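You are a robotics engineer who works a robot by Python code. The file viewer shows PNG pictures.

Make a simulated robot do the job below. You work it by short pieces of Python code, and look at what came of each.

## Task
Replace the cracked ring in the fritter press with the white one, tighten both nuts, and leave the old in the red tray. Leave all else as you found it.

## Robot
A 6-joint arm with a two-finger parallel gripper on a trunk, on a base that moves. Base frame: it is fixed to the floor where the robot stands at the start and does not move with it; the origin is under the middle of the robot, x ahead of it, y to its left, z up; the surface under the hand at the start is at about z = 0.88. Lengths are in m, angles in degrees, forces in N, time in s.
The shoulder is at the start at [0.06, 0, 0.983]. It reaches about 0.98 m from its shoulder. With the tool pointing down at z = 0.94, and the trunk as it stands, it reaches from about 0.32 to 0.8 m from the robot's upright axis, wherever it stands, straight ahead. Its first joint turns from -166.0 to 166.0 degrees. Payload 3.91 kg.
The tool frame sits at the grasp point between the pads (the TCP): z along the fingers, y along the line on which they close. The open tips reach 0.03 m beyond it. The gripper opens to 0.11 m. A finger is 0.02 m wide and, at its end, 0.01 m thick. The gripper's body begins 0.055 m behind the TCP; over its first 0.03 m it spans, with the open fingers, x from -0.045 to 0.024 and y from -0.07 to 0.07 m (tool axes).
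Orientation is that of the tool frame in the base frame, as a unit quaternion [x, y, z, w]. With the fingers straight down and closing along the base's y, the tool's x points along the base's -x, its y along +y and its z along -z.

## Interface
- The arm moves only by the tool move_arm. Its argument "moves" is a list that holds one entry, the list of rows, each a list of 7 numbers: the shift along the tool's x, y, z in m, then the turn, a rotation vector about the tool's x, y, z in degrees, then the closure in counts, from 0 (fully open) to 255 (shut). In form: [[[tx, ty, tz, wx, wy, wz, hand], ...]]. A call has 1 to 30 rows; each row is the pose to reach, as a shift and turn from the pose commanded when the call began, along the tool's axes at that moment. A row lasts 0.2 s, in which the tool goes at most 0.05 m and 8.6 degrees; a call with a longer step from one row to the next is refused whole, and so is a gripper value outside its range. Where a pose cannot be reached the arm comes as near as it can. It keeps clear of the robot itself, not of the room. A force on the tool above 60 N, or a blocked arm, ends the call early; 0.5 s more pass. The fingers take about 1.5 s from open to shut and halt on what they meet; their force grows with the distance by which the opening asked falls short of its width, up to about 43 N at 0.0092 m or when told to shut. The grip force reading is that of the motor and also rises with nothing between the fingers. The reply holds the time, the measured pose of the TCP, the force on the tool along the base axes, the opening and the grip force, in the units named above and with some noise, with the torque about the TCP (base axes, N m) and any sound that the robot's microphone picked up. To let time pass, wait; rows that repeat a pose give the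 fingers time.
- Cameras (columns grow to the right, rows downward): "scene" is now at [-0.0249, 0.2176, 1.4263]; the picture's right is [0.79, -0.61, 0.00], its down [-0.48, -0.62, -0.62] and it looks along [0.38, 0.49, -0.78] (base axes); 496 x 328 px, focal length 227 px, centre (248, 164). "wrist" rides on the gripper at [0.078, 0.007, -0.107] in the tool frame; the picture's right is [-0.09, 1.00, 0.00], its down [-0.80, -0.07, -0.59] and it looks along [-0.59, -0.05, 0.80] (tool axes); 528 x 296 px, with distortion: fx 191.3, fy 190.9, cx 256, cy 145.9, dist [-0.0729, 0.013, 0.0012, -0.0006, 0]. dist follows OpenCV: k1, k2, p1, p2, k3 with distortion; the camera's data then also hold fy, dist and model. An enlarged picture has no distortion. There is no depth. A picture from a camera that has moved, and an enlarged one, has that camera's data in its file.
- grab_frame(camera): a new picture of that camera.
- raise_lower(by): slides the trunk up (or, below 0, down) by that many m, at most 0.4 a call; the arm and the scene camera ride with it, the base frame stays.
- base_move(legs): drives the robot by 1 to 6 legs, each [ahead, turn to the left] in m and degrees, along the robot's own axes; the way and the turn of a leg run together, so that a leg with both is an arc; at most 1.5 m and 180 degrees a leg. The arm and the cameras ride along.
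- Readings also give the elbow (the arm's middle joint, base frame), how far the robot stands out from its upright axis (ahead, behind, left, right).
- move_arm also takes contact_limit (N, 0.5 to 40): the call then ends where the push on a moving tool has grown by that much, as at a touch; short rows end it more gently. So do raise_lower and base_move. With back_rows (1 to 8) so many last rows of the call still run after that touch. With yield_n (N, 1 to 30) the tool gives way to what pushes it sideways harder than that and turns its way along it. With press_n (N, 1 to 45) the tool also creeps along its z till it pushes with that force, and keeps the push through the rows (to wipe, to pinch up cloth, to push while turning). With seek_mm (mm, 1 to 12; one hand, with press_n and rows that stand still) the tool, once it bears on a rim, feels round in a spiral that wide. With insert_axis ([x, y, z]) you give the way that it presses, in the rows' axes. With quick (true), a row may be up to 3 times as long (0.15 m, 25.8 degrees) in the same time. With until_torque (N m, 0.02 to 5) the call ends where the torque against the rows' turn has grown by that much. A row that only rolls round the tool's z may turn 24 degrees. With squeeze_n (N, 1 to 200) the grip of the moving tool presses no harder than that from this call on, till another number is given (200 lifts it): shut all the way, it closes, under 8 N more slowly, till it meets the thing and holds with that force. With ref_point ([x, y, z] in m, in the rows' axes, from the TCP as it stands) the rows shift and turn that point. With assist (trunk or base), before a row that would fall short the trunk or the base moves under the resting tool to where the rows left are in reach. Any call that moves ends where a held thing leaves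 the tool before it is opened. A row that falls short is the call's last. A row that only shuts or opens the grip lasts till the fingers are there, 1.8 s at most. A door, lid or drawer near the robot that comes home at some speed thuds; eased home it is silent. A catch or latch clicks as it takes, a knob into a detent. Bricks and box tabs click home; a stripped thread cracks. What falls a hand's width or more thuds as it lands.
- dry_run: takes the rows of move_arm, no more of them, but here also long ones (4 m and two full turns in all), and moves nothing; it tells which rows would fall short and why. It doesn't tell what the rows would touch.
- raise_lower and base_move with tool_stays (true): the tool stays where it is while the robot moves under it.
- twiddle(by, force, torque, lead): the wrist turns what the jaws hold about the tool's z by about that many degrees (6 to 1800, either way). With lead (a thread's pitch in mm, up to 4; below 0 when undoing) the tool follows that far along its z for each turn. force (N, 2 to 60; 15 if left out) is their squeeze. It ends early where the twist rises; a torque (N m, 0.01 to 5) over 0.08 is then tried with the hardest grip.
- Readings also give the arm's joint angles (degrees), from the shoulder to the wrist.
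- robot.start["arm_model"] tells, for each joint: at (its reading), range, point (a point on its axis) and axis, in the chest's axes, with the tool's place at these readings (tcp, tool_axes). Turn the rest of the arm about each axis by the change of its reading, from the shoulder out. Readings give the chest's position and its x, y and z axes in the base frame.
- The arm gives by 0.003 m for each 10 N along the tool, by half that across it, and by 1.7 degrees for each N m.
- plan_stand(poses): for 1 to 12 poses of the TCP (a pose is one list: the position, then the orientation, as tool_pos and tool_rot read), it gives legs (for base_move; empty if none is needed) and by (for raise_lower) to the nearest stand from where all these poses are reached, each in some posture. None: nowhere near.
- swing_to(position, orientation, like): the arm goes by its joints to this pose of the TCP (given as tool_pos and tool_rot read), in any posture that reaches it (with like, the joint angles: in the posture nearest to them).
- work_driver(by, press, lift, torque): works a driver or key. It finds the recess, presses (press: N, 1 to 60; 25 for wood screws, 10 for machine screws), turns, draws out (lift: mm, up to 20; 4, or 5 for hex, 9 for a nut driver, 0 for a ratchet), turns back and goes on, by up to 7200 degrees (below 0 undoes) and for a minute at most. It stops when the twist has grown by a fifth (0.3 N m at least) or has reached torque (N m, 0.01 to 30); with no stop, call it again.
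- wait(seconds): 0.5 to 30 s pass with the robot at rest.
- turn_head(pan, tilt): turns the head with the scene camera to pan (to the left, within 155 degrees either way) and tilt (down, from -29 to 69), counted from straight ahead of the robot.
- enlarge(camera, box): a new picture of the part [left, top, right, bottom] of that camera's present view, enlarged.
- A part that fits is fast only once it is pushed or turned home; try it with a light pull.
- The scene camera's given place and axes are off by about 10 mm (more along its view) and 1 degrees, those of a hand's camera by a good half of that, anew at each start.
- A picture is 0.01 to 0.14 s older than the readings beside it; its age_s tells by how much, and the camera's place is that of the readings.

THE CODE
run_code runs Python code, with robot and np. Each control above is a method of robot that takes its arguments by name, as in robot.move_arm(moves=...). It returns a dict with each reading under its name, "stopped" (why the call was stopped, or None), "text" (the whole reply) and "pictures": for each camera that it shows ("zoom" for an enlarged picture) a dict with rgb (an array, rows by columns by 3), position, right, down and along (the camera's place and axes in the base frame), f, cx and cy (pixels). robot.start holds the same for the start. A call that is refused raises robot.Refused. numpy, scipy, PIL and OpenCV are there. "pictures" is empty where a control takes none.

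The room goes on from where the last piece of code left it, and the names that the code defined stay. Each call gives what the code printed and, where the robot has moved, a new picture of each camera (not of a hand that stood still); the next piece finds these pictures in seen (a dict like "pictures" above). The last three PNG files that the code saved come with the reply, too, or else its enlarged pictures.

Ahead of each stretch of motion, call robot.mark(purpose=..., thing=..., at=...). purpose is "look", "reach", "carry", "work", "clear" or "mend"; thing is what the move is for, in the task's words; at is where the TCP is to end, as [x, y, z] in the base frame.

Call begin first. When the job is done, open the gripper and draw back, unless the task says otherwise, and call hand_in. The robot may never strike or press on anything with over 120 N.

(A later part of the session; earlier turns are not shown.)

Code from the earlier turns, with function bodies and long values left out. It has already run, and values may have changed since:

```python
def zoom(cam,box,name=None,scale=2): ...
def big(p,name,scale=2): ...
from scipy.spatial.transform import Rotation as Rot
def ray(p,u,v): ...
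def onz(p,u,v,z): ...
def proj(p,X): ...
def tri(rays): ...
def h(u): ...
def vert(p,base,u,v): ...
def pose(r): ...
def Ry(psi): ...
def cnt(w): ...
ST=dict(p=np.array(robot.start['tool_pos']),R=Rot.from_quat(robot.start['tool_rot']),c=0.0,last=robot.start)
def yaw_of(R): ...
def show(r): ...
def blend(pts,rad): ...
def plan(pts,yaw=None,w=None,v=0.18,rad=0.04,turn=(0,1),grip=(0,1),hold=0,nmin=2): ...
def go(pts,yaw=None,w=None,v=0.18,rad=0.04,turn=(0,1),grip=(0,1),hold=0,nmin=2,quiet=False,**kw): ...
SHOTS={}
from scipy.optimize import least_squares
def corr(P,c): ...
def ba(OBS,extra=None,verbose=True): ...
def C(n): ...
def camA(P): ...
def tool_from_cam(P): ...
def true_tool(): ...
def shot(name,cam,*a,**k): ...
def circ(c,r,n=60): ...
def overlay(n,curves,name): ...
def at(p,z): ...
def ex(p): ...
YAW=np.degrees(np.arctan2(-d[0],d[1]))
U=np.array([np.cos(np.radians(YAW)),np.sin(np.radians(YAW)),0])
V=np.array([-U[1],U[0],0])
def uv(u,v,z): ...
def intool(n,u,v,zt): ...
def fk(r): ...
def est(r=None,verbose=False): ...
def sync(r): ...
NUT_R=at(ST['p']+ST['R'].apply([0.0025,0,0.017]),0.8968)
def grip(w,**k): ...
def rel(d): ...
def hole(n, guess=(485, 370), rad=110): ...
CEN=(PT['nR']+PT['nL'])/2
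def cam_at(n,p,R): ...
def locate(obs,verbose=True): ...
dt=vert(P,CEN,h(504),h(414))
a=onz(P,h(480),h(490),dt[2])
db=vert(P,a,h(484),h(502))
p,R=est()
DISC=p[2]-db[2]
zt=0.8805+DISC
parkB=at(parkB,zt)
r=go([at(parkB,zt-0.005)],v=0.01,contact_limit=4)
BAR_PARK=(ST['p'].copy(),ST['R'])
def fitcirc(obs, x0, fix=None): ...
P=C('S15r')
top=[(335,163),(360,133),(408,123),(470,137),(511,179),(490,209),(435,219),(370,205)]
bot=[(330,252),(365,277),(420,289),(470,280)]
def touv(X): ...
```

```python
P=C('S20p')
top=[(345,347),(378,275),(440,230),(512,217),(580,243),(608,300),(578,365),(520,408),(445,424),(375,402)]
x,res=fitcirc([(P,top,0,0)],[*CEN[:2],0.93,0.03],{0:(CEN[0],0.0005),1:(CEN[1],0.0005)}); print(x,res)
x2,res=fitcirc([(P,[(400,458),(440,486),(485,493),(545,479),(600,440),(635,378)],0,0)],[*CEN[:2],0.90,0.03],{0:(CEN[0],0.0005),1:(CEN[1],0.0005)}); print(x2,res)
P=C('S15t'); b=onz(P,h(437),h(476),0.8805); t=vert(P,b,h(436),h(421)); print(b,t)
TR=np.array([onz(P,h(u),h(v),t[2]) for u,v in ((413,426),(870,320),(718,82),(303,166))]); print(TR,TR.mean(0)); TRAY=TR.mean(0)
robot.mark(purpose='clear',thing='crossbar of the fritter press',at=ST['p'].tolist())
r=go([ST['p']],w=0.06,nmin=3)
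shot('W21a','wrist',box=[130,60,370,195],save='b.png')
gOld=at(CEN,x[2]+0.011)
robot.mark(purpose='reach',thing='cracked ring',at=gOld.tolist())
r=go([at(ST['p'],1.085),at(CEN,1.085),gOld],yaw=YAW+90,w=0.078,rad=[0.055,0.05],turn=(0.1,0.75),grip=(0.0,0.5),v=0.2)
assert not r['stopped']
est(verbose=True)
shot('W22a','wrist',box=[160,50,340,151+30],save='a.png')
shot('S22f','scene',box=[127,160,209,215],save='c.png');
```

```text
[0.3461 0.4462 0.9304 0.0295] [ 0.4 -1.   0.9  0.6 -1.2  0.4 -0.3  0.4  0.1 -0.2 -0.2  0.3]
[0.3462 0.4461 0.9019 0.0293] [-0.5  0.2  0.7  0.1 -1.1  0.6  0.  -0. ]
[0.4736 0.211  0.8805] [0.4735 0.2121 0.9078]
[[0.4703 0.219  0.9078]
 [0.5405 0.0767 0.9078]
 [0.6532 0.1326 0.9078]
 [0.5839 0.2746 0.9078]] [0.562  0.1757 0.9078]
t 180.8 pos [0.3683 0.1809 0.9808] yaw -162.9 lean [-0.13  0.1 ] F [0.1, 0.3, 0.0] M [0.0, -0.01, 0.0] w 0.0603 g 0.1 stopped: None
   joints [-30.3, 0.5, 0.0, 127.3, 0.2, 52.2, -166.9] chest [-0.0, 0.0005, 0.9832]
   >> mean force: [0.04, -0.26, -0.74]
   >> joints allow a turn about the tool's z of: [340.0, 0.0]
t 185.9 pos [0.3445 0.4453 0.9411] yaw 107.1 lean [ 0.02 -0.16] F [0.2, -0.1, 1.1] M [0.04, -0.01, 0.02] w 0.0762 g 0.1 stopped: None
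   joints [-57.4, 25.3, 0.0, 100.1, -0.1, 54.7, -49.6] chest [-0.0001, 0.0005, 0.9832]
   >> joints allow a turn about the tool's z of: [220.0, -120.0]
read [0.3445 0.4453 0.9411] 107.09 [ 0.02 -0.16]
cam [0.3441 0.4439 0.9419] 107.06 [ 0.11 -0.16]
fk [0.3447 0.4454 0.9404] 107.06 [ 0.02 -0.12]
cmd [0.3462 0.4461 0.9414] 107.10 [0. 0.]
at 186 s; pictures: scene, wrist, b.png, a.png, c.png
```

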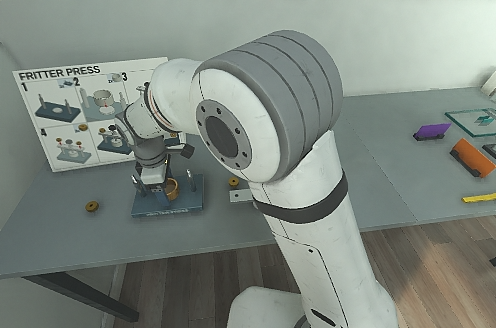

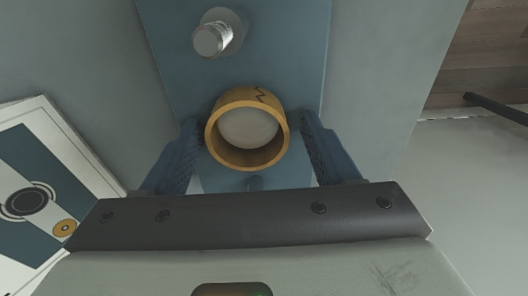

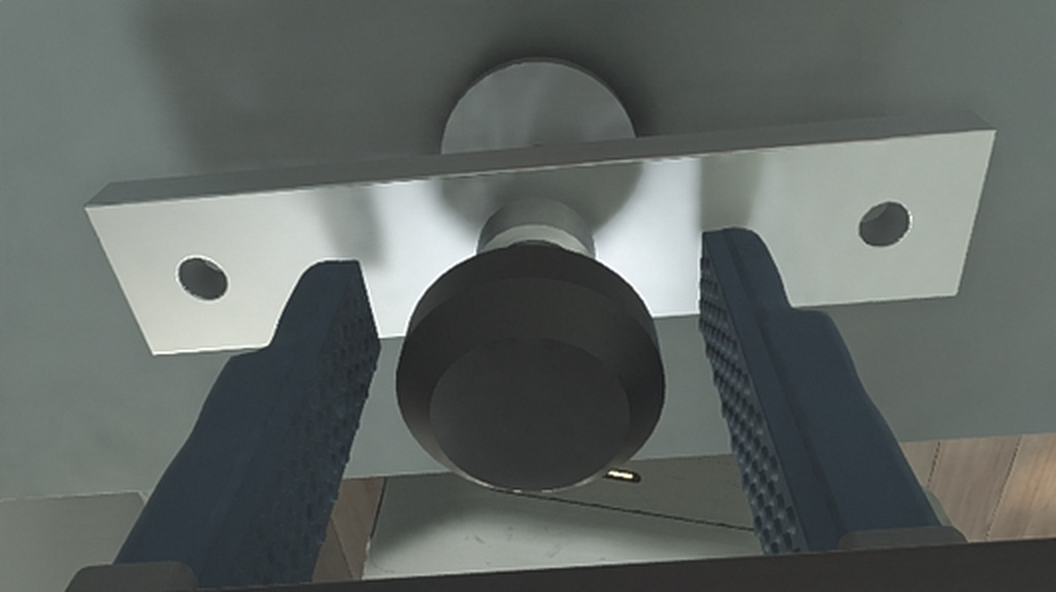

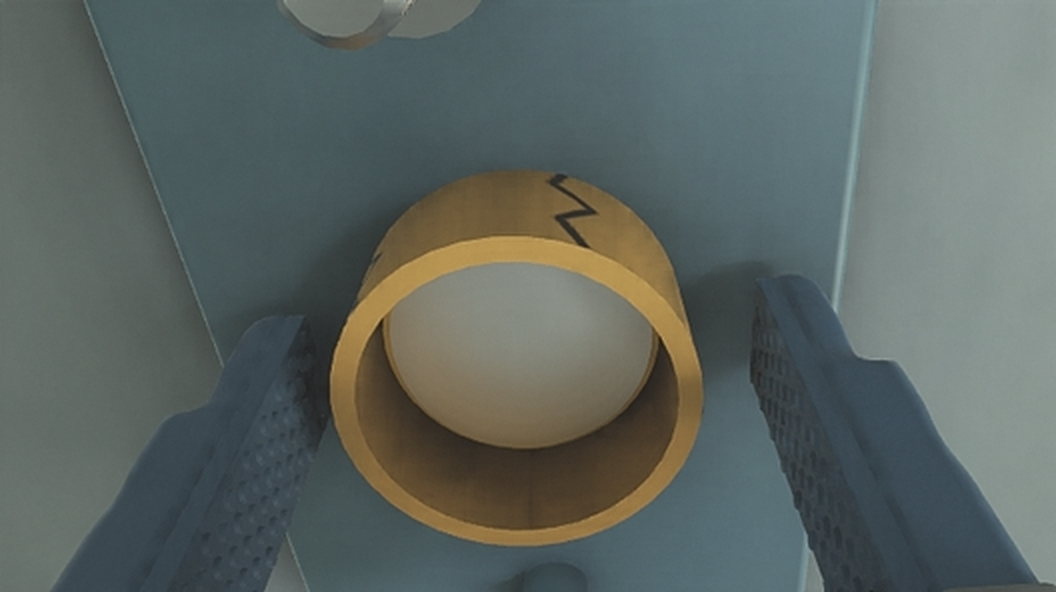

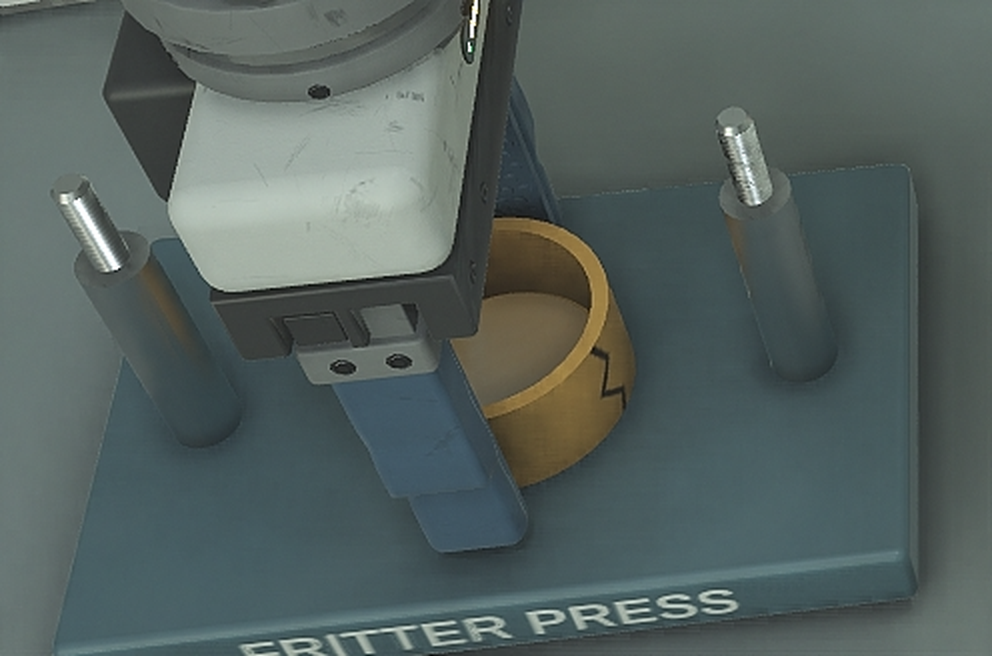

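```python
p,R=est(); P=cam_at('W22a',p,R)
top=[(330,388),(352,314),(410,260),(505,235),(600,252),(672,308),(704,390),(672,476),(600,531),(520,546),(430,524),(360,465)]
xo,res=fitcirc([(P,top,0,0)],[*CEN[:2],0.93,0.03],{2:(0.9304,0.0003)}); print(xo,res)
off=at(xo,0)-at(p,0); print(off, R.inv().apply(off))
assert np.linalg.norm(off)<0.006
ST['p']=at(CEN,p[2])-off
r=go([at(CEN,p[2])],w=0.054,nmin=3,hold=1)
assert not r['stopped'] and r['grasp_force']>8
robot.mark(purpose='carry',thing='cracked ring',at=at(TRAY,0.925).tolist())
r=go([at(CEN,p[2]+0.014)],v=0.03,contact_limit=8)
shot('W23a','wrist',box=[160,50,340,151+30],save='a.png')
shot('S23f','scene',box=[127,160,209,215],save='c.png');
```

```text
[0.3465 0.446  0.9304 0.0296] [ 0.7  0.3  0.1 -0.4  0.  -0.2  0.5 -0.7  0.3  0.6 -0.4 -0.9  0. ]
[0.002  0.0011 0.    ] [-0.0004 -0.0023 -0.    ]
t 187.3 pos [0.3465 0.4458 0.9409] yaw 107.0 lean [ 0.02 -0.16] F [0.0, 0.1, 0.0] M [-0.03, 0.04, 0.01] w 0.0586 g 21.7 stopped: None
   joints [-57.2, 25.5, 0.0, 99.7, -0.1, 54.9, -49.8] chest [-0.0, 0.0005, 0.9832]
   >> joints allow a turn about the tool's z of: [220.0, -120.0]
t 188.5 pos [0.3463 0.4461 0.9536] yaw 107.1 lean [ 0.02 -0.16] F [0.4, -0.4, 0.7] M [0.01, -0.04, 0.01] w 0.0586 g 22.1 stopped: None
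   joints [-57.3, 24.7, 0.0, 98.7, -0.1, 56.8, -49.7] chest [-0.0, 0.0006, 0.9831]
   >> joints allow a turn about the tool's z of: [220.0, -120.0]
at 189 s; pictures: scene, wrist, a.png, c.png
```

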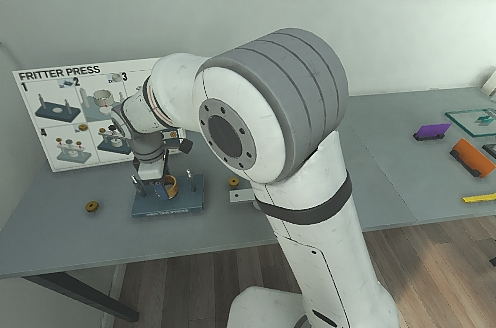

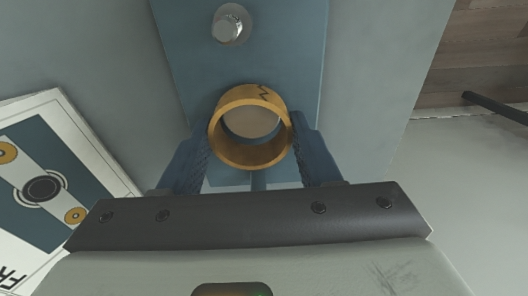

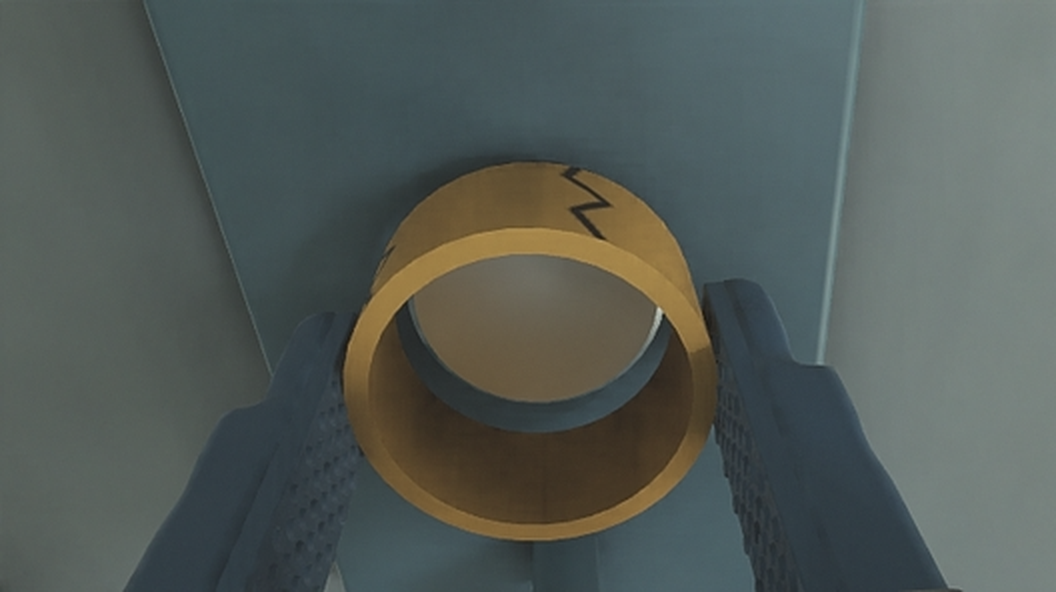

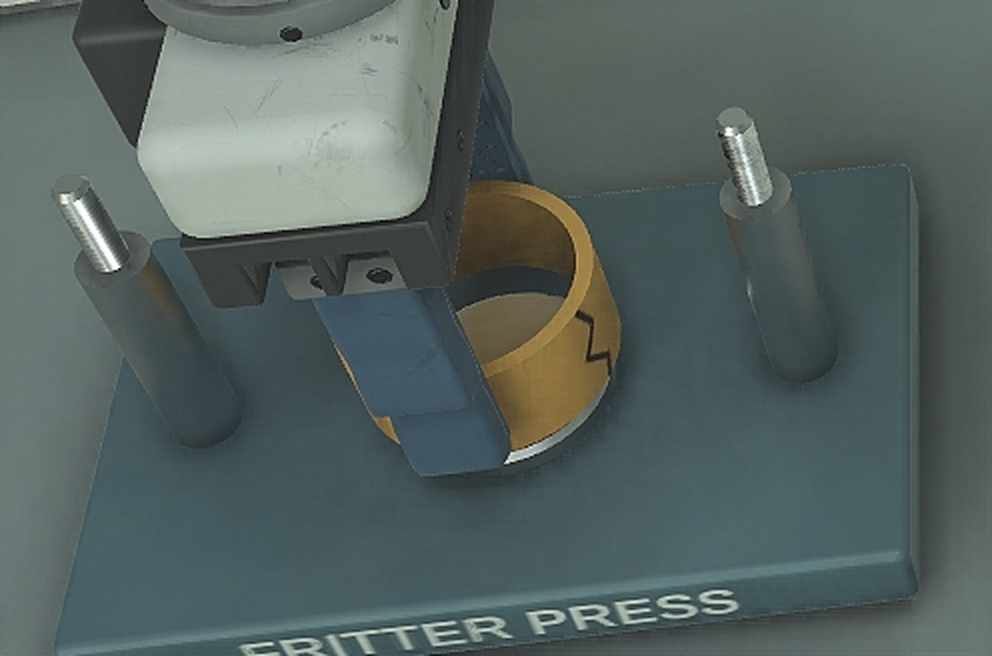

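```python
r=go([at(CEN,1.075),at(TRAY,1.05),at(TRAY,0.932)],yaw=26.3,rad=[0.045,0.08],turn=(0.18,0.9),v=0.2)
assert not r['stopped'] and r['grasp_force']>8
r=go([at(TRAY,0.917)],v=0.01,contact_limit=3)
shot('W24a','wrist',box=[130,40,370,195],save='a.png')
shot('S24p','scene',box=[127,160,209,215],save='b.png')
shot('S24t','scene',box=[215,125,310,192],save='c.png')
def Rl(psi,lean): return Ry(psi)*Rot.from_euler('y',-lean,degrees=True)
print(Rl(0,15).apply([0,0,1]))
WR=np.array([0.850,0.062,0.909])
for lean in (12,15,18,22):
    Rg=Rl(10,lean); dz=Rg.apply([0,0,1]); g=at(WR,0.901)-0.021*dz
    Rc=ST['R']; rows=[list(Rc.inv().apply(q-ST['p']))+list((Rc.inv()*Rg).as_rotvec(degrees=True))+[70] for q in (g-0.09*dz,g-0.05*dz,g+[0,0,0.03],g)]
    print(lean,g,robot.dry_run(moves=[rows])['text'])
```

```text
t 192.8 pos [0.5644 0.177  0.931 ] yaw 26.3 lean [-0.09 -0.14] F [0.1, -0.8, -0.5] M [0.0, -0.03, -0.01] w 0.0586 g 22.1 stopped: None
   joints [-19.4, 26.7, 0.0, 99.3, -0.1, 54.0, -7.0] chest [0.0001, 0.0005, 0.9832]
   >> joints allow a turn about the tool's z of: [180.0, -160.0]
t 195.2 pos [0.564  0.1752 0.9231] yaw 26.3 lean [-0.11 -0.03] F [-0.3, 0.0, 1.4] M [0.04, 0.0, 0.01] w 0.0586 g 22.0 stopped: stopped in row 9: the force on the tool changed by as much as was asked; the commanded pose now lies on the row's line, as far along as the tool got
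   joints [-19.3, 27.2, 0.0, 100.2, -0.1, 52.8, -7.1] chest [-0.0, 0.0005, 0.9831]
   >> joints allow a turn about the tool's z of: [180.0, -160.0]
   >> stopped in row 9: the force on the tool changed by as much as was asked; the commanded pose now lies on the row's line, as far along as the tool got
[ 0.2588  0.     -0.9659]
12 [0.8457 0.0612 0.9215] every row is in reach
15 [0.8446 0.0611 0.9213] every row is in reach
18 [0.8436 0.0609 0.921 ] every row is in reach
22 [0.8423 0.0606 0.9205] every row is in reach
at 195 s; pictures: scene, wrist, a.png, b.png, c.png
```

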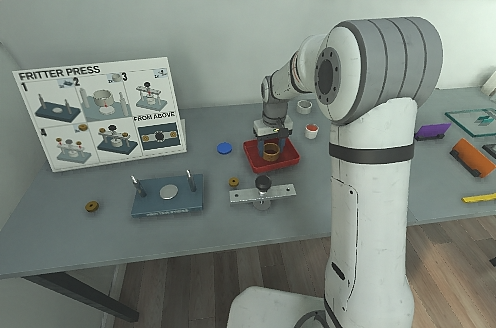

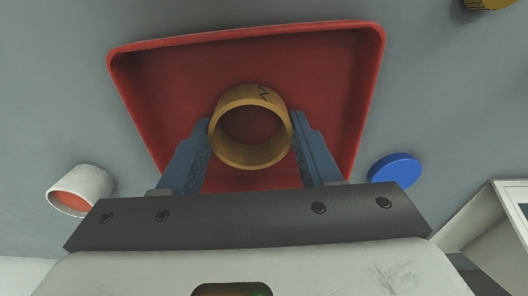

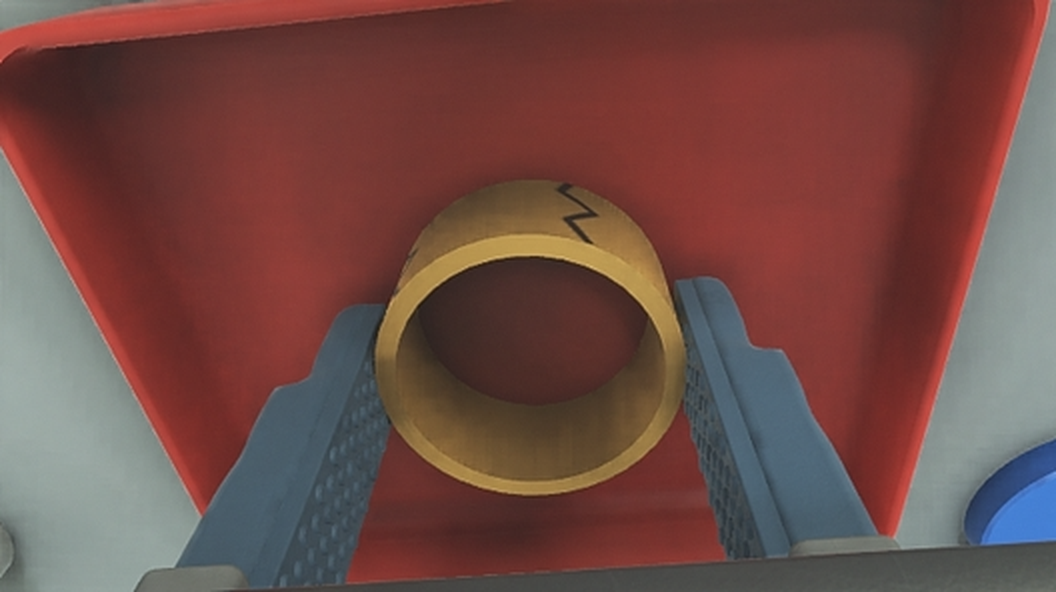

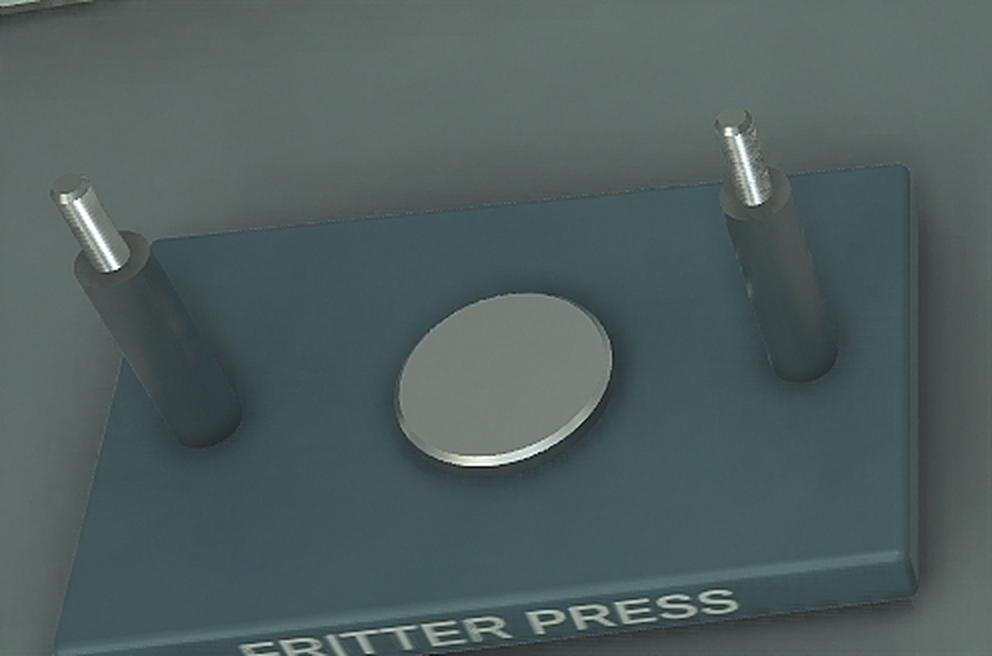

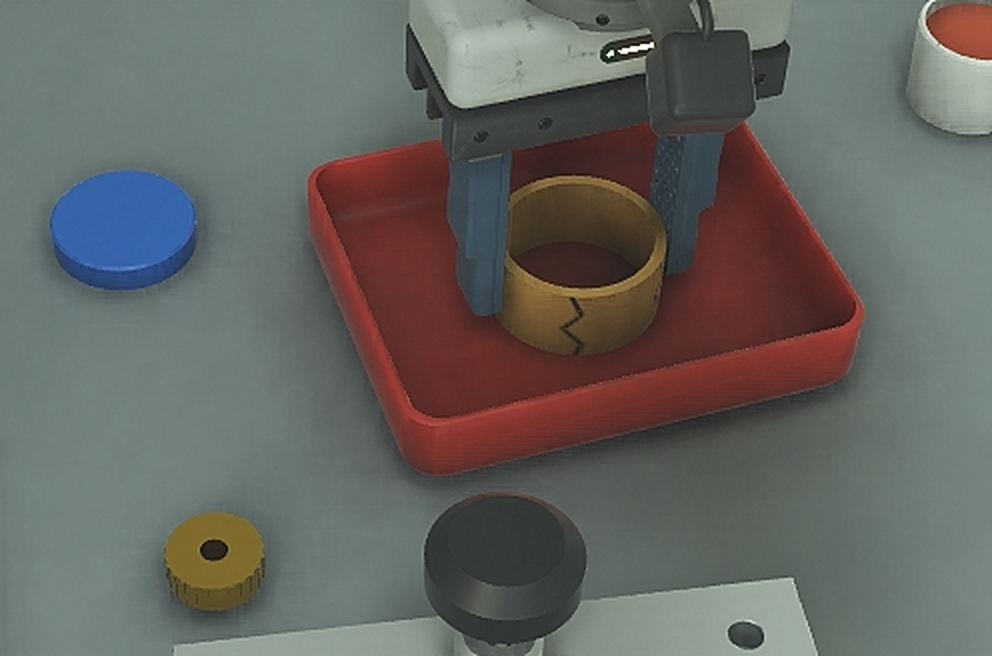

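```python
robot.mark(purpose='clear',thing='cracked ring',at=ST['p'].tolist())
grip(0.08)
LEAN=16; Rg=Rl(15,LEAN); dz=Rg.apply([0,0,1]); g=at(WR,0.901)-0.021*dz
robot.mark(purpose='reach',thing='white ring',at=g.tolist())
pts=[at(ST['p'],1.015),g-0.095*dz,g-0.045*dz]
rows,*_=plan(pts,yaw=Rg,rad=[0.06,0.04],turn=(0.1,0.8),v=0.18); t=robot.dry_run(moves=[rows])['text']; print(t)
assert 'every row' in t
r=go(pts,yaw=Rg,rad=[0.06,0.04],turn=(0.1,0.8),v=0.18)
est(verbose=True)
shot('W25a','wrist',box=[170,60,330,160],save='a.png')
shot('S25r','scene',box=[265,75,347,130],save='c.png');
```

```text
t 195.9 pos [0.5641 0.1752 0.9228] yaw 26.3 lean [-0.11 -0.03] F [0.5, 0.4, -0.5] M [0.01, 0.01, -0.01] w 0.0796 g 0.1 stopped: None
   joints [-19.3, 27.2, 0.0, 100.1, -0.1, 52.8, -7.1] chest [0.0001, 0.0006, 0.9831]
   >> mean force: [-0.07, -0.03, -0.14]
   >> joints allow a turn about the tool's z of: [180.0, -160.0]
every row is in reach
t 199.6 pos [0.8321 0.0561 0.9676] yaw 14.8 lean [15.59  4.09] F [-0.4, -0.1, 0.2] M [-0.01, 0.01, 0.02] w 0.0796 g 0.0 stopped: None
   joints [-3.4, 54.2, 0.0, 45.1, 3.5, 64.8, -12.6] chest [0.0001, 0.0005, 0.9832]
   >> joints allow a turn about the tool's z of: [180.0, -160.0]
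read [0.8321 0.0561 0.9676] 14.85 [15.59  4.09]
cam [0.8316 0.0583 0.9674] 14.94 [15.53  4.05]
fk [0.8321 0.0577 0.9675] 14.95 [15.5   4.09]
cmd [0.8324 0.0573 0.9644] 15.00 [15.25  4.09]
at 200 s; pictures: scene, wrist, a.png, c.png
```

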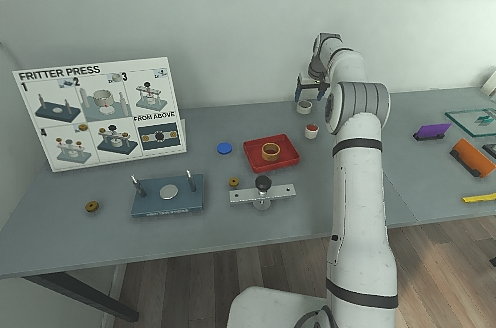

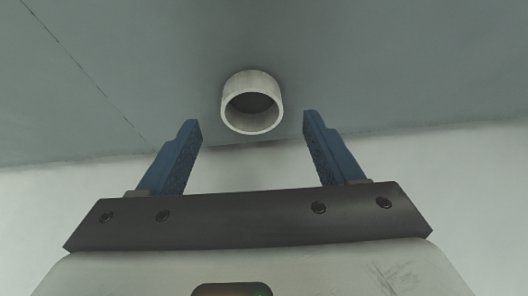

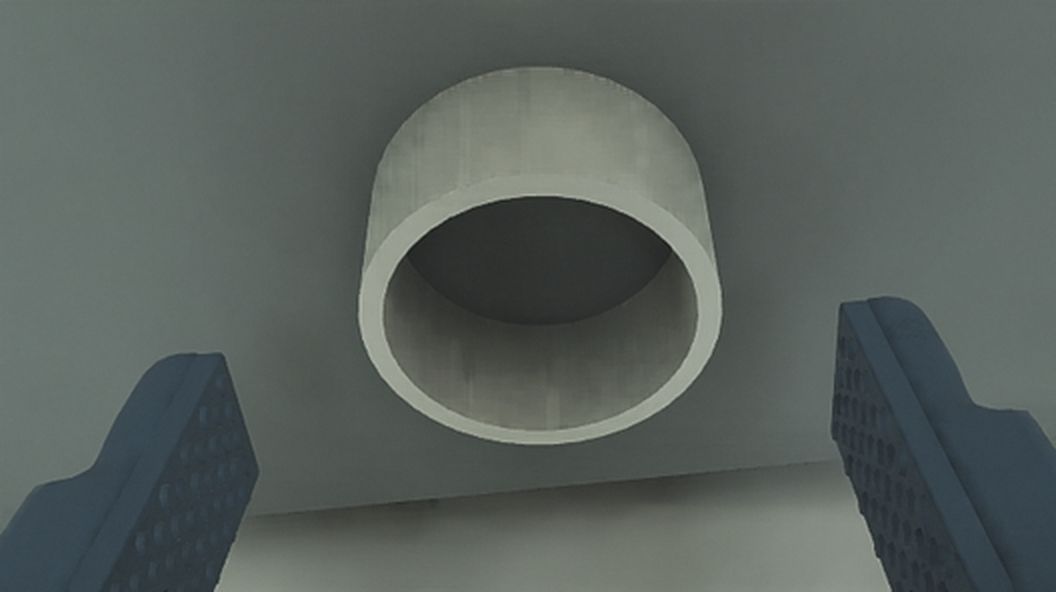

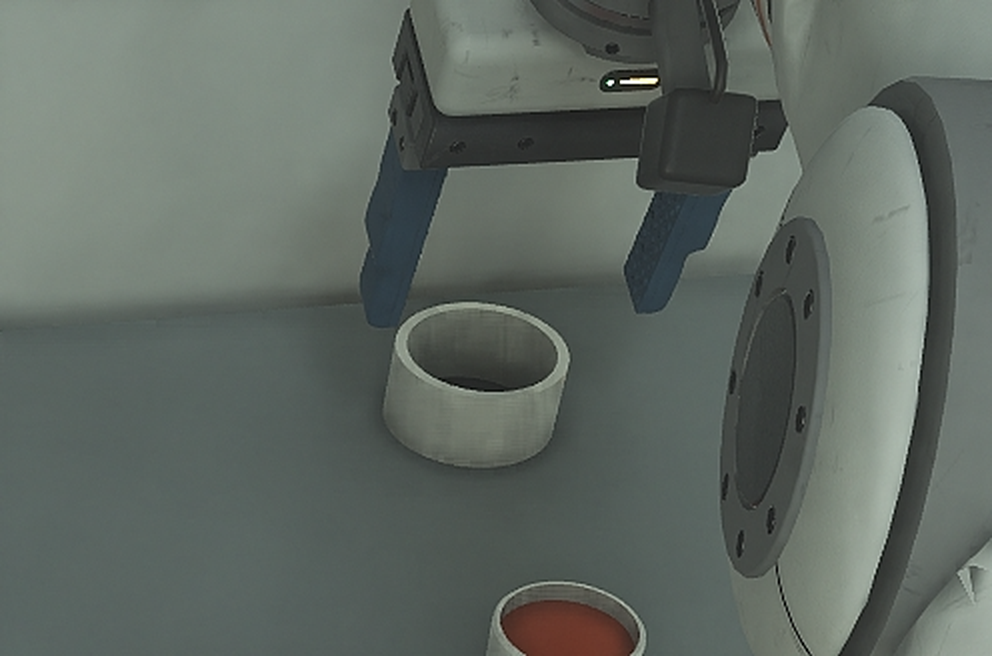

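```python
p,R=est(); P=cam_at('W25a',p,R)
top=[(358,310),(380,244),(450,190),(540,173),(640,195),(700,245),(723,312),(690,388),(620,432),(540,445),(455,430),(390,387)]
bot=[(385,155),(450,88),(540,66),(630,88),(690,150)]
xw,res=fitcirc([(P,top,0,0),(P,bot,-0.0287,0)],[*WR,0.03],{3:(0.0296,0.0001),2:(0.9095,0.002)}); print(xw,res)
assert np.linalg.norm(xw[:3]-WR)<0.01
ST['p']=p
g=at(xw,xw[2]-0.009)-0.021*dz
r=go([g],w=0.074,v=0.08)
assert not r['stopped']
r=grip(0.052)
est(verbose=True)
shot('W26a','wrist',box=[170,65,330,175],save='a.png')
shot('S26r','scene',box=[265,75,347,130],save='c.png');
```

```text
[0.8554 0.0632 0.9085 0.0296] [ 0.5  0.6  0.5 -0.1 -0.1 -0.3  0.6  0.7  0.  -0.8 -0.2  0.2 -0.4 -0.5 -0.3  0.1 -0.4  0.  -0.5]
t 201.1 pos [0.8513 0.0622 0.9181] yaw 14.9 lean [15.36  4.18] F [-1.1, 1.6, 0.4] M [-0.02, -0.01, -0.02] w 0.0735 g 0.2 stopped: None
   joints [-3.6, 60.6, 0.0, 40.0, 3.5, 63.6, -12.4] chest [0.0002, 0.0005, 0.9832]
   >> joints allow a turn about the tool's z of: [180.0, -160.0]
t 202.3 pos [0.8508 0.0621 0.9185] yaw 14.9 lean [15.36  4.18] F [0.8, -0.3, 0.8] M [-0.01, -0.02, -0.01] w 0.0583 g 25.5 stopped: None
   joints [-3.6, 60.5, 0.0, 40.2, 3.5, 63.5, -12.4] chest [0.0001, 0.0005, 0.9832]
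   >> mean force: [-0.02, 0.02, 0.06]
   >> joints allow a turn about the tool's z of: [180.0, -160.0]
read [0.8508 0.0621 0.9185] 14.87 [15.36  4.18]
cam [0.8511 0.0619 0.9193] 14.84 [15.35  4.06]
fk [0.8511 0.0615 0.9191] 14.88 [15.4  4.1]
cmd [0.8498 0.0617 0.9197] 15.00 [15.25  4.09]
at 202 s; pictures: scene, wrist, a.png, c.png
```

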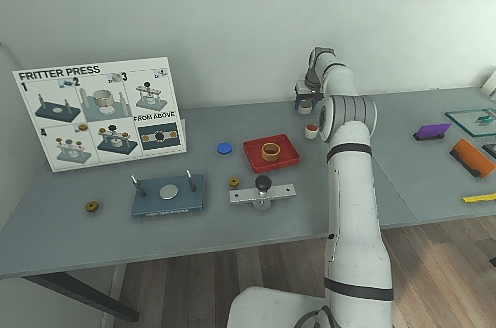

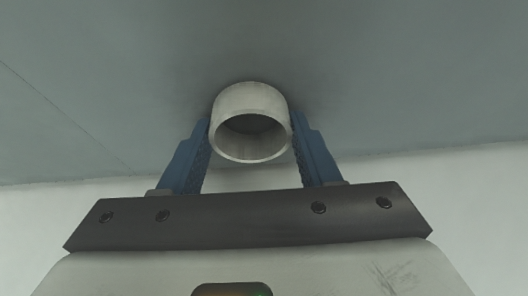

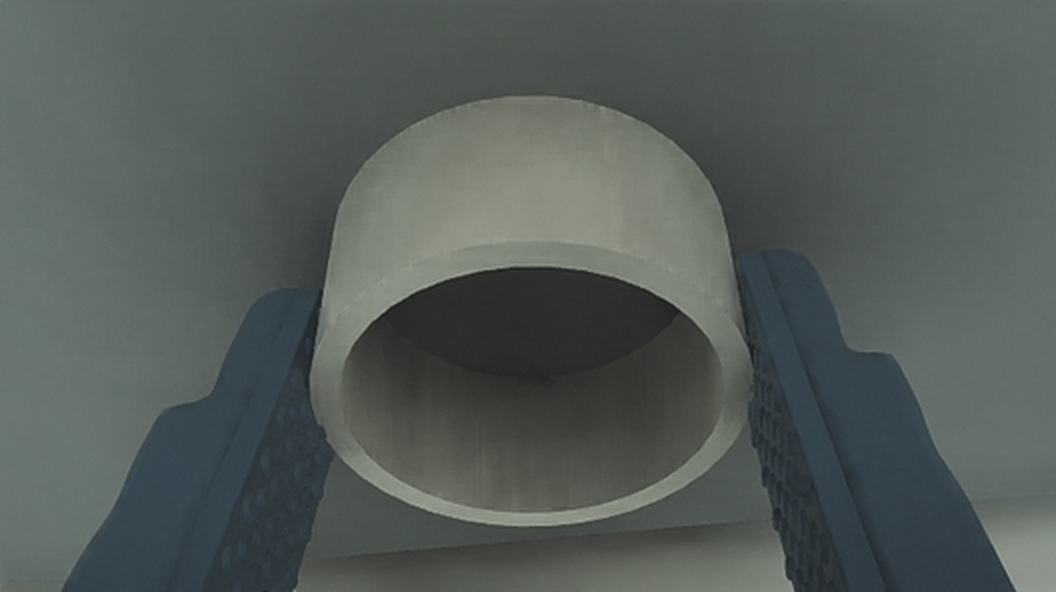

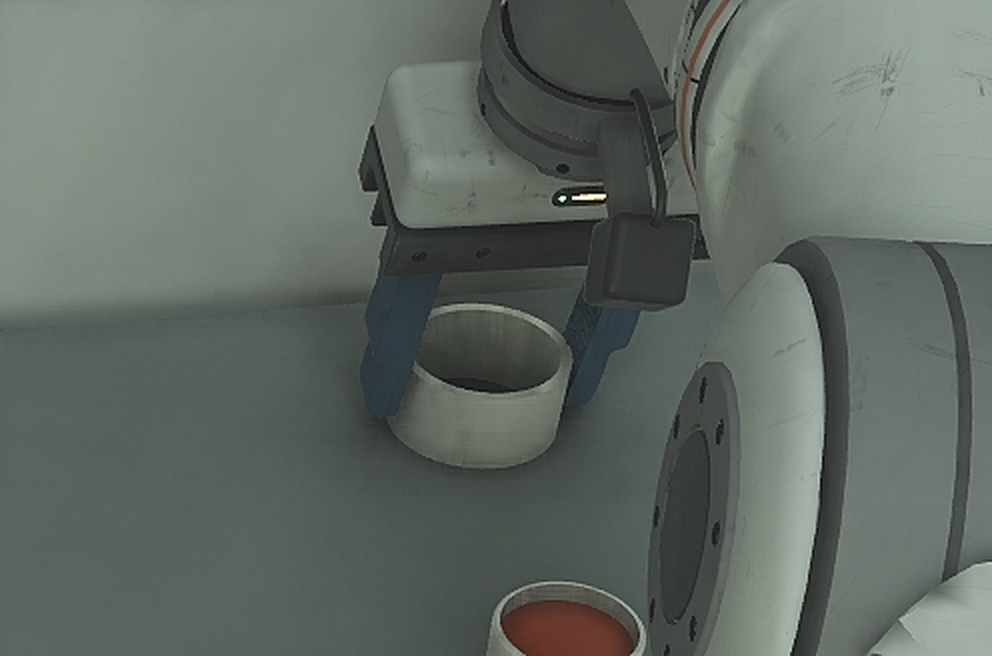

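```python
p,R=est(); P=cam_at('W26a',p,R)
top=[(310,385),(340,455),(420,506),(530,527),(640,506),(720,455),(530,239),(650,261),(420,260)]
inn=[(341,388),(372,322),(440,281),(530,267),(620,281),(690,322),(723,390),(690,457),(620,500),(530,513),(440,498),(372,455)]
bot=[(350,183),(420,122),(530,95),(640,121),(710,182)]
xi,res=fitcirc([(P,inn,0,0)],[*xw[:3],0.026],{2:(xw[2],0.0001)}); print(xi,res)
xh,res=fitcirc([(P,top,0,0),(P,bot,-0.0287,0)],xw,{3:(0.0296,0.0001),2:(xw[2],0.0005)}); print(xh,res)
RING_T=R.inv().apply(xh[:3]-p); print(RING_T)
ST['p']=p
Rp=Rl(YAW+90,LEAN); seat=at(CEN,0.9304)-Rp.apply(RING_T); print(seat)
robot.mark(purpose='carry',thing='white ring',at=seat.tolist())
pts=[p+[-0.035,-0.005,0.115],at(seat,1.085),seat+[0,0,0.014]]
kw=dict(yaw=Rp,rad=[0.06,0.05],turn=(0.17,0.78),v=0.22)
rows,*_=plan(pts,**kw); t=robot.dry_run(moves=[rows])['text']; print(t,len(rows))
assert 'every row' in t
r=go(pts,**kw)
est(verbose=True)
shot('W27a','wrist',box=[170,65,330,175],save='a.png')
shot('W27b','wrist',box=[130,20,370,175],save='b.png')
shot('S27p','scene',box=[127,160,209,215],save='c.png');
```

```text
[0.8554 0.0631 0.9085 0.0254] [ 0.3  0.5  0.5 -0.2 -0.4 -0.4  0.3 -0.2  0.8 -0.2 -0.2 -0.7  0. ]
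[0.856  0.0631 0.9079 0.0295] [ 0.3 -0.  -0.8  0.3 -0.8 -0.3  0.   0.  -0.2  0.4 -0.8 -0.5 -0.4  0.7 -0.5 -1.2]
[-0.0019 -0.      0.012 ]
[0.3477 0.4412 0.9414]
every row is in reach 27
t 208.0 pos [0.3483 0.4411 0.9527] yaw 107.0 lean [-4.46 15.16] F [0.1, 0.2, -0.6] M [0.0, 0.01, 0.01] w 0.0583 g 25.6 stopped: None
   joints [-51.9, 20.5, 0.0, 106.8, 18.6, 44.7, -67.5] chest [-0.0, 0.0006, 0.9832]
   >> joints allow a turn about the tool's z of: [240.0, -100.0]
read [0.3483 0.4411 0.9527] 106.98 [-4.46 15.16]
cam [0.3474 0.4421 0.9531] 106.97 [-4.36 15.13]
fk [0.3483 0.4428 0.9537] 107.00 [-4.4  15.21]
cmd [0.3477 0.4412 0.9554] 107.10 [-4.64 15.1 ]
at 208 s; pictures: scene, wrist, a.png, b.png, c.png
```

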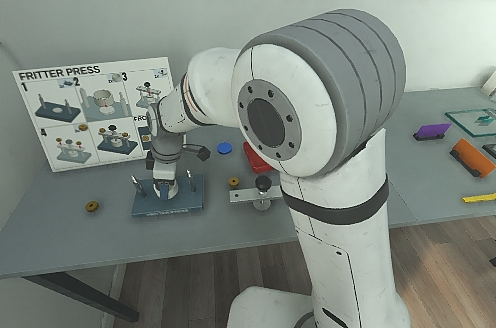

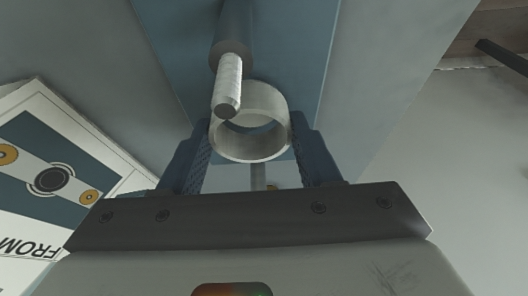

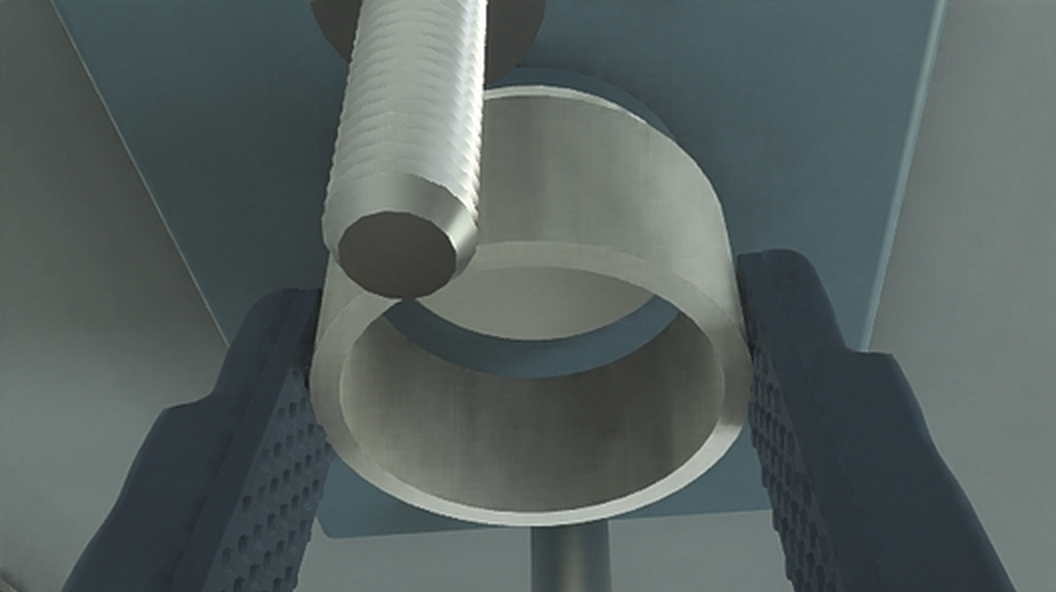

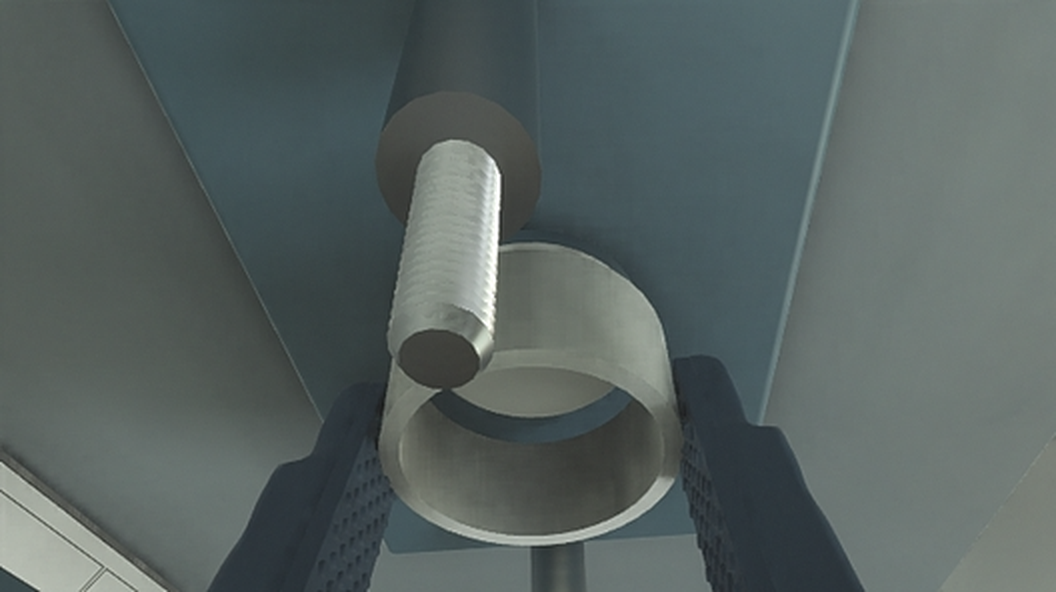

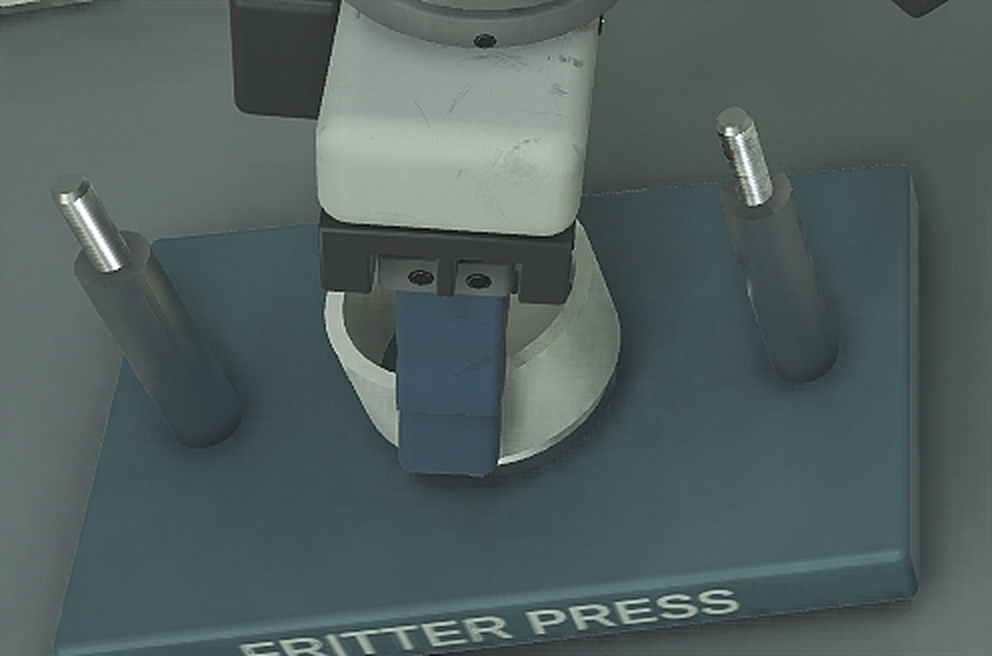

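```python
xb,res=fitcirc([(C('S24p'),[(400,395),(425,336),(470,305),(525,293),(580,312),(605,360),(582,415),(530,449),(478,457),(425,440)],0,0)],[*CEN[:2],0.908,0.024],{0:(CEN[0],0.0003),1:(CEN[1],0.0003)}); print('boss',xb,res)
p,R=locate([('W27a','studR',397,256)])
P=cam_at('W27a',p,R)
xb2,res=fitcirc([(P,[(430,309),(470,330),(530,340),(590,331),(640,306)],0,0)],xb,{2:(xb[2],0.0002),3:(xb[3],0.0002)}); print('boss by wrist',xb2,res)
ring=p+R.apply(RING_T); print('ring',ring,'off',CEN-ring)
xs,res=fitcirc([(C('S27p'),[(505,457),(550,440),(595,405),(620,352),(385,435)],0,0)],[*CEN[:2],ring[2]-0.0285,0.0295],{2:(ring[2]-0.0285,0.0002),3:(0.0294,0.0001)}); print('ring by scene',xs,res)
off=at(CEN-ring,0)
assert np.linalg.norm(off)<0.003
ST['p']=p
r=go([p+off+[0,0,-0.003],p+off+[0,0,0.9304-ring[2]-0.003]],v=0.012,rad=0.001,contact_limit=5)
p,R=est(); print('ring top',p+R.apply(RING_T))
shot('W28a','wrist',box=[170,65,330,175],save='a.png')
shot('S28p','scene',box=[127,160,209,215],save='c.png');
```

```text
boss [0.3462 0.4461 0.9077 0.0238] [ 0.1  0.7  0.4  0.3 -1.6 -0.2  1.3  0.7 -0.7 -1.  -0.1  0.1]
located [0.3478 0.4414 0.9526] 106.98 [-4.41 15.18] res [ 0.  -0.1] cmd [0.3477 0.4412 0.9554]
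boss by wrist [0.3466 0.4446 0.9077 0.0238] [-0.1  0.2 -0.  -0.2  0.1  0.   0. ]
ring [0.3464 0.4464 0.9416] off [-0.0002 -0.0003  0.0506]
ring by scene [0.3467 0.4472 0.9131 0.0294] [-0.8 -0.1  0.8 -0.   0.6  0.   0.1]
t 209.9 pos [0.3472 0.4409 0.9399] yaw 106.9 lean [-4.53 15.21] F [-0.3, -0.3, 2.6] M [0.01, 0.15, -0.04] w 0.0583 g 25.7 stopped: None
   joints [-51.9, 21.4, 0.0, 107.8, 19.3, 43.1, -68.4] chest [-0.0001, 0.0004, 0.9832]
   >> joints allow a turn about the tool's z of: [240.0, -100.0]
ring top [0.3455 0.4461 0.929 ]
at 210 s; pictures: scene, wrist, a.png, c.png
```

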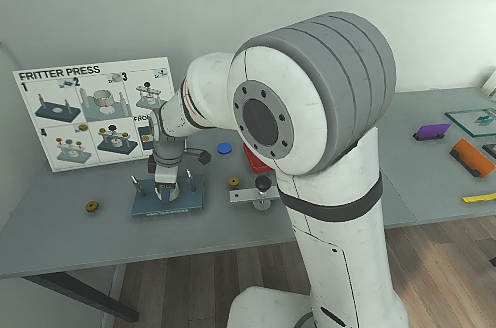

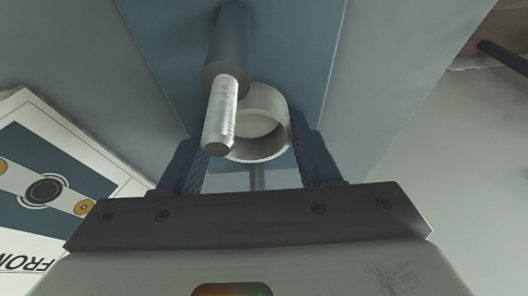

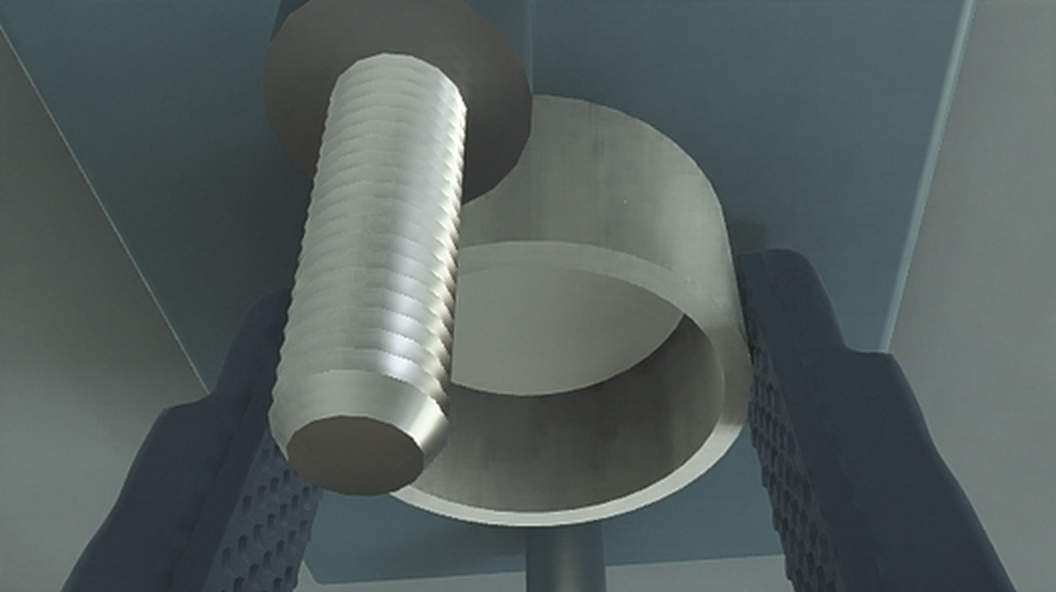

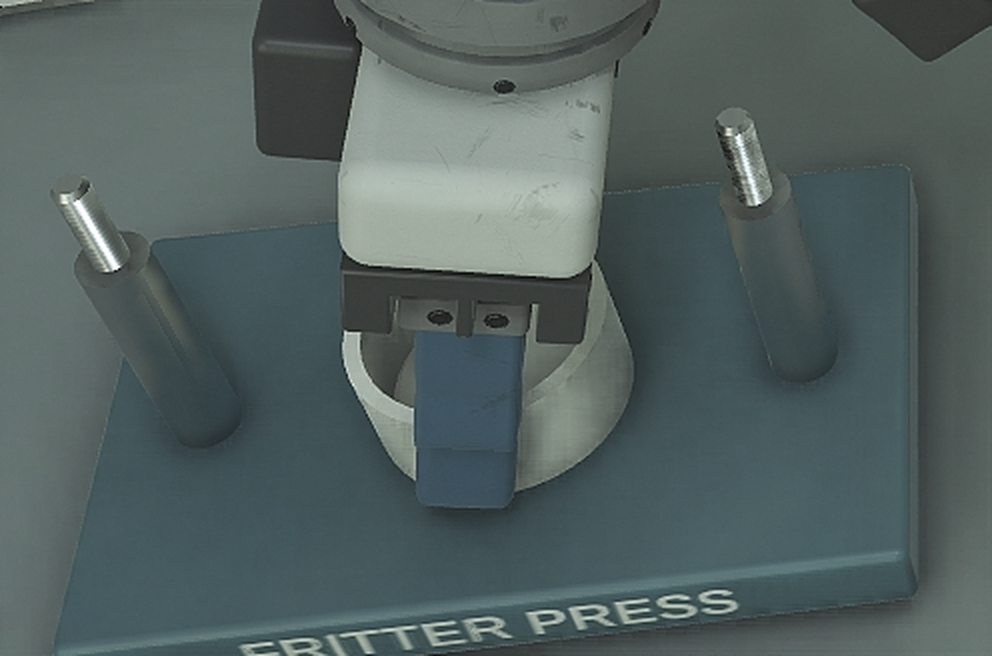

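```python
robot.mark(purpose='clear',thing='white ring',at=ST['p'].tolist())
r=go([ST['p']+[0,0,0.0005]],w=0.074,nmin=2); sync(r)
robot.mark(purpose='reach',thing='crossbar of the fritter press',at=BAR_PARK[0].tolist())
pts=[at(ST['p'],1.085),at(BAR_PARK[0],1.085),at(BAR_PARK[0],1.028)]
kw=dict(yaw=YAW+180,w=0.06,rad=[0.05,0.045],turn=(0.22,0.93),grip=(0.3,0.8),v=0.2)
rows,*_=plan(pts,**kw); t=robot.dry_run(moves=[rows])['text']; print(t,len(rows))
assert 'every row' in t
r=go(pts,**kw)
est(verbose=True)
shot('W29a','wrist',box=[160,50,340,151],save='a.png')
shot('S29p','scene',box=[127,160,209,215],save='c.png');
```

```text
t 211.1 pos [0.3475 0.4422 0.9407] yaw 106.9 lean [-4.23 15.27] F [1.0, 0.2, -0.6] M [0.02, -0.02, 0.0] w 0.0745 g 0.1 stopped: None
   joints [-51.9, 21.3, 0.0, 108.0, 19.1, 42.6, -68.3] chest [-0.0, 0.0006, 0.9831]
   >> joints allow a turn about the tool's z of: [240.0, -100.0]
every row is in reach 23
t 216.2 pos [0.3689 0.1811 1.0277] yaw -163.0 lean [-0.32 -0.16] F [-0.5, 0.9, 0.3] M [-0.02, 0.03, 0.02] w 0.0595 g 0.0 stopped: None
   joints [-30.3, -2.7, 0.0, 122.5, 0.1, 60.6, -166.8] chest [-0.0001, 0.0006, 0.9832]
   >> joints allow a turn about the tool's z of: [340.0, 0.0]
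read [0.3689 0.1811 1.0277] -162.98 [-0.32 -0.16]
cam [0.369  0.1796 1.0287] -163.04 [-0.33 -0.06]
fk [0.3683 0.1812 1.0286] -162.94 [-0.38 -0.13]
cmd [0.3678 0.181  1.028 ] -162.90 [0. 0.]
at 216 s; pictures: scene, wrist, a.png, c.png
```

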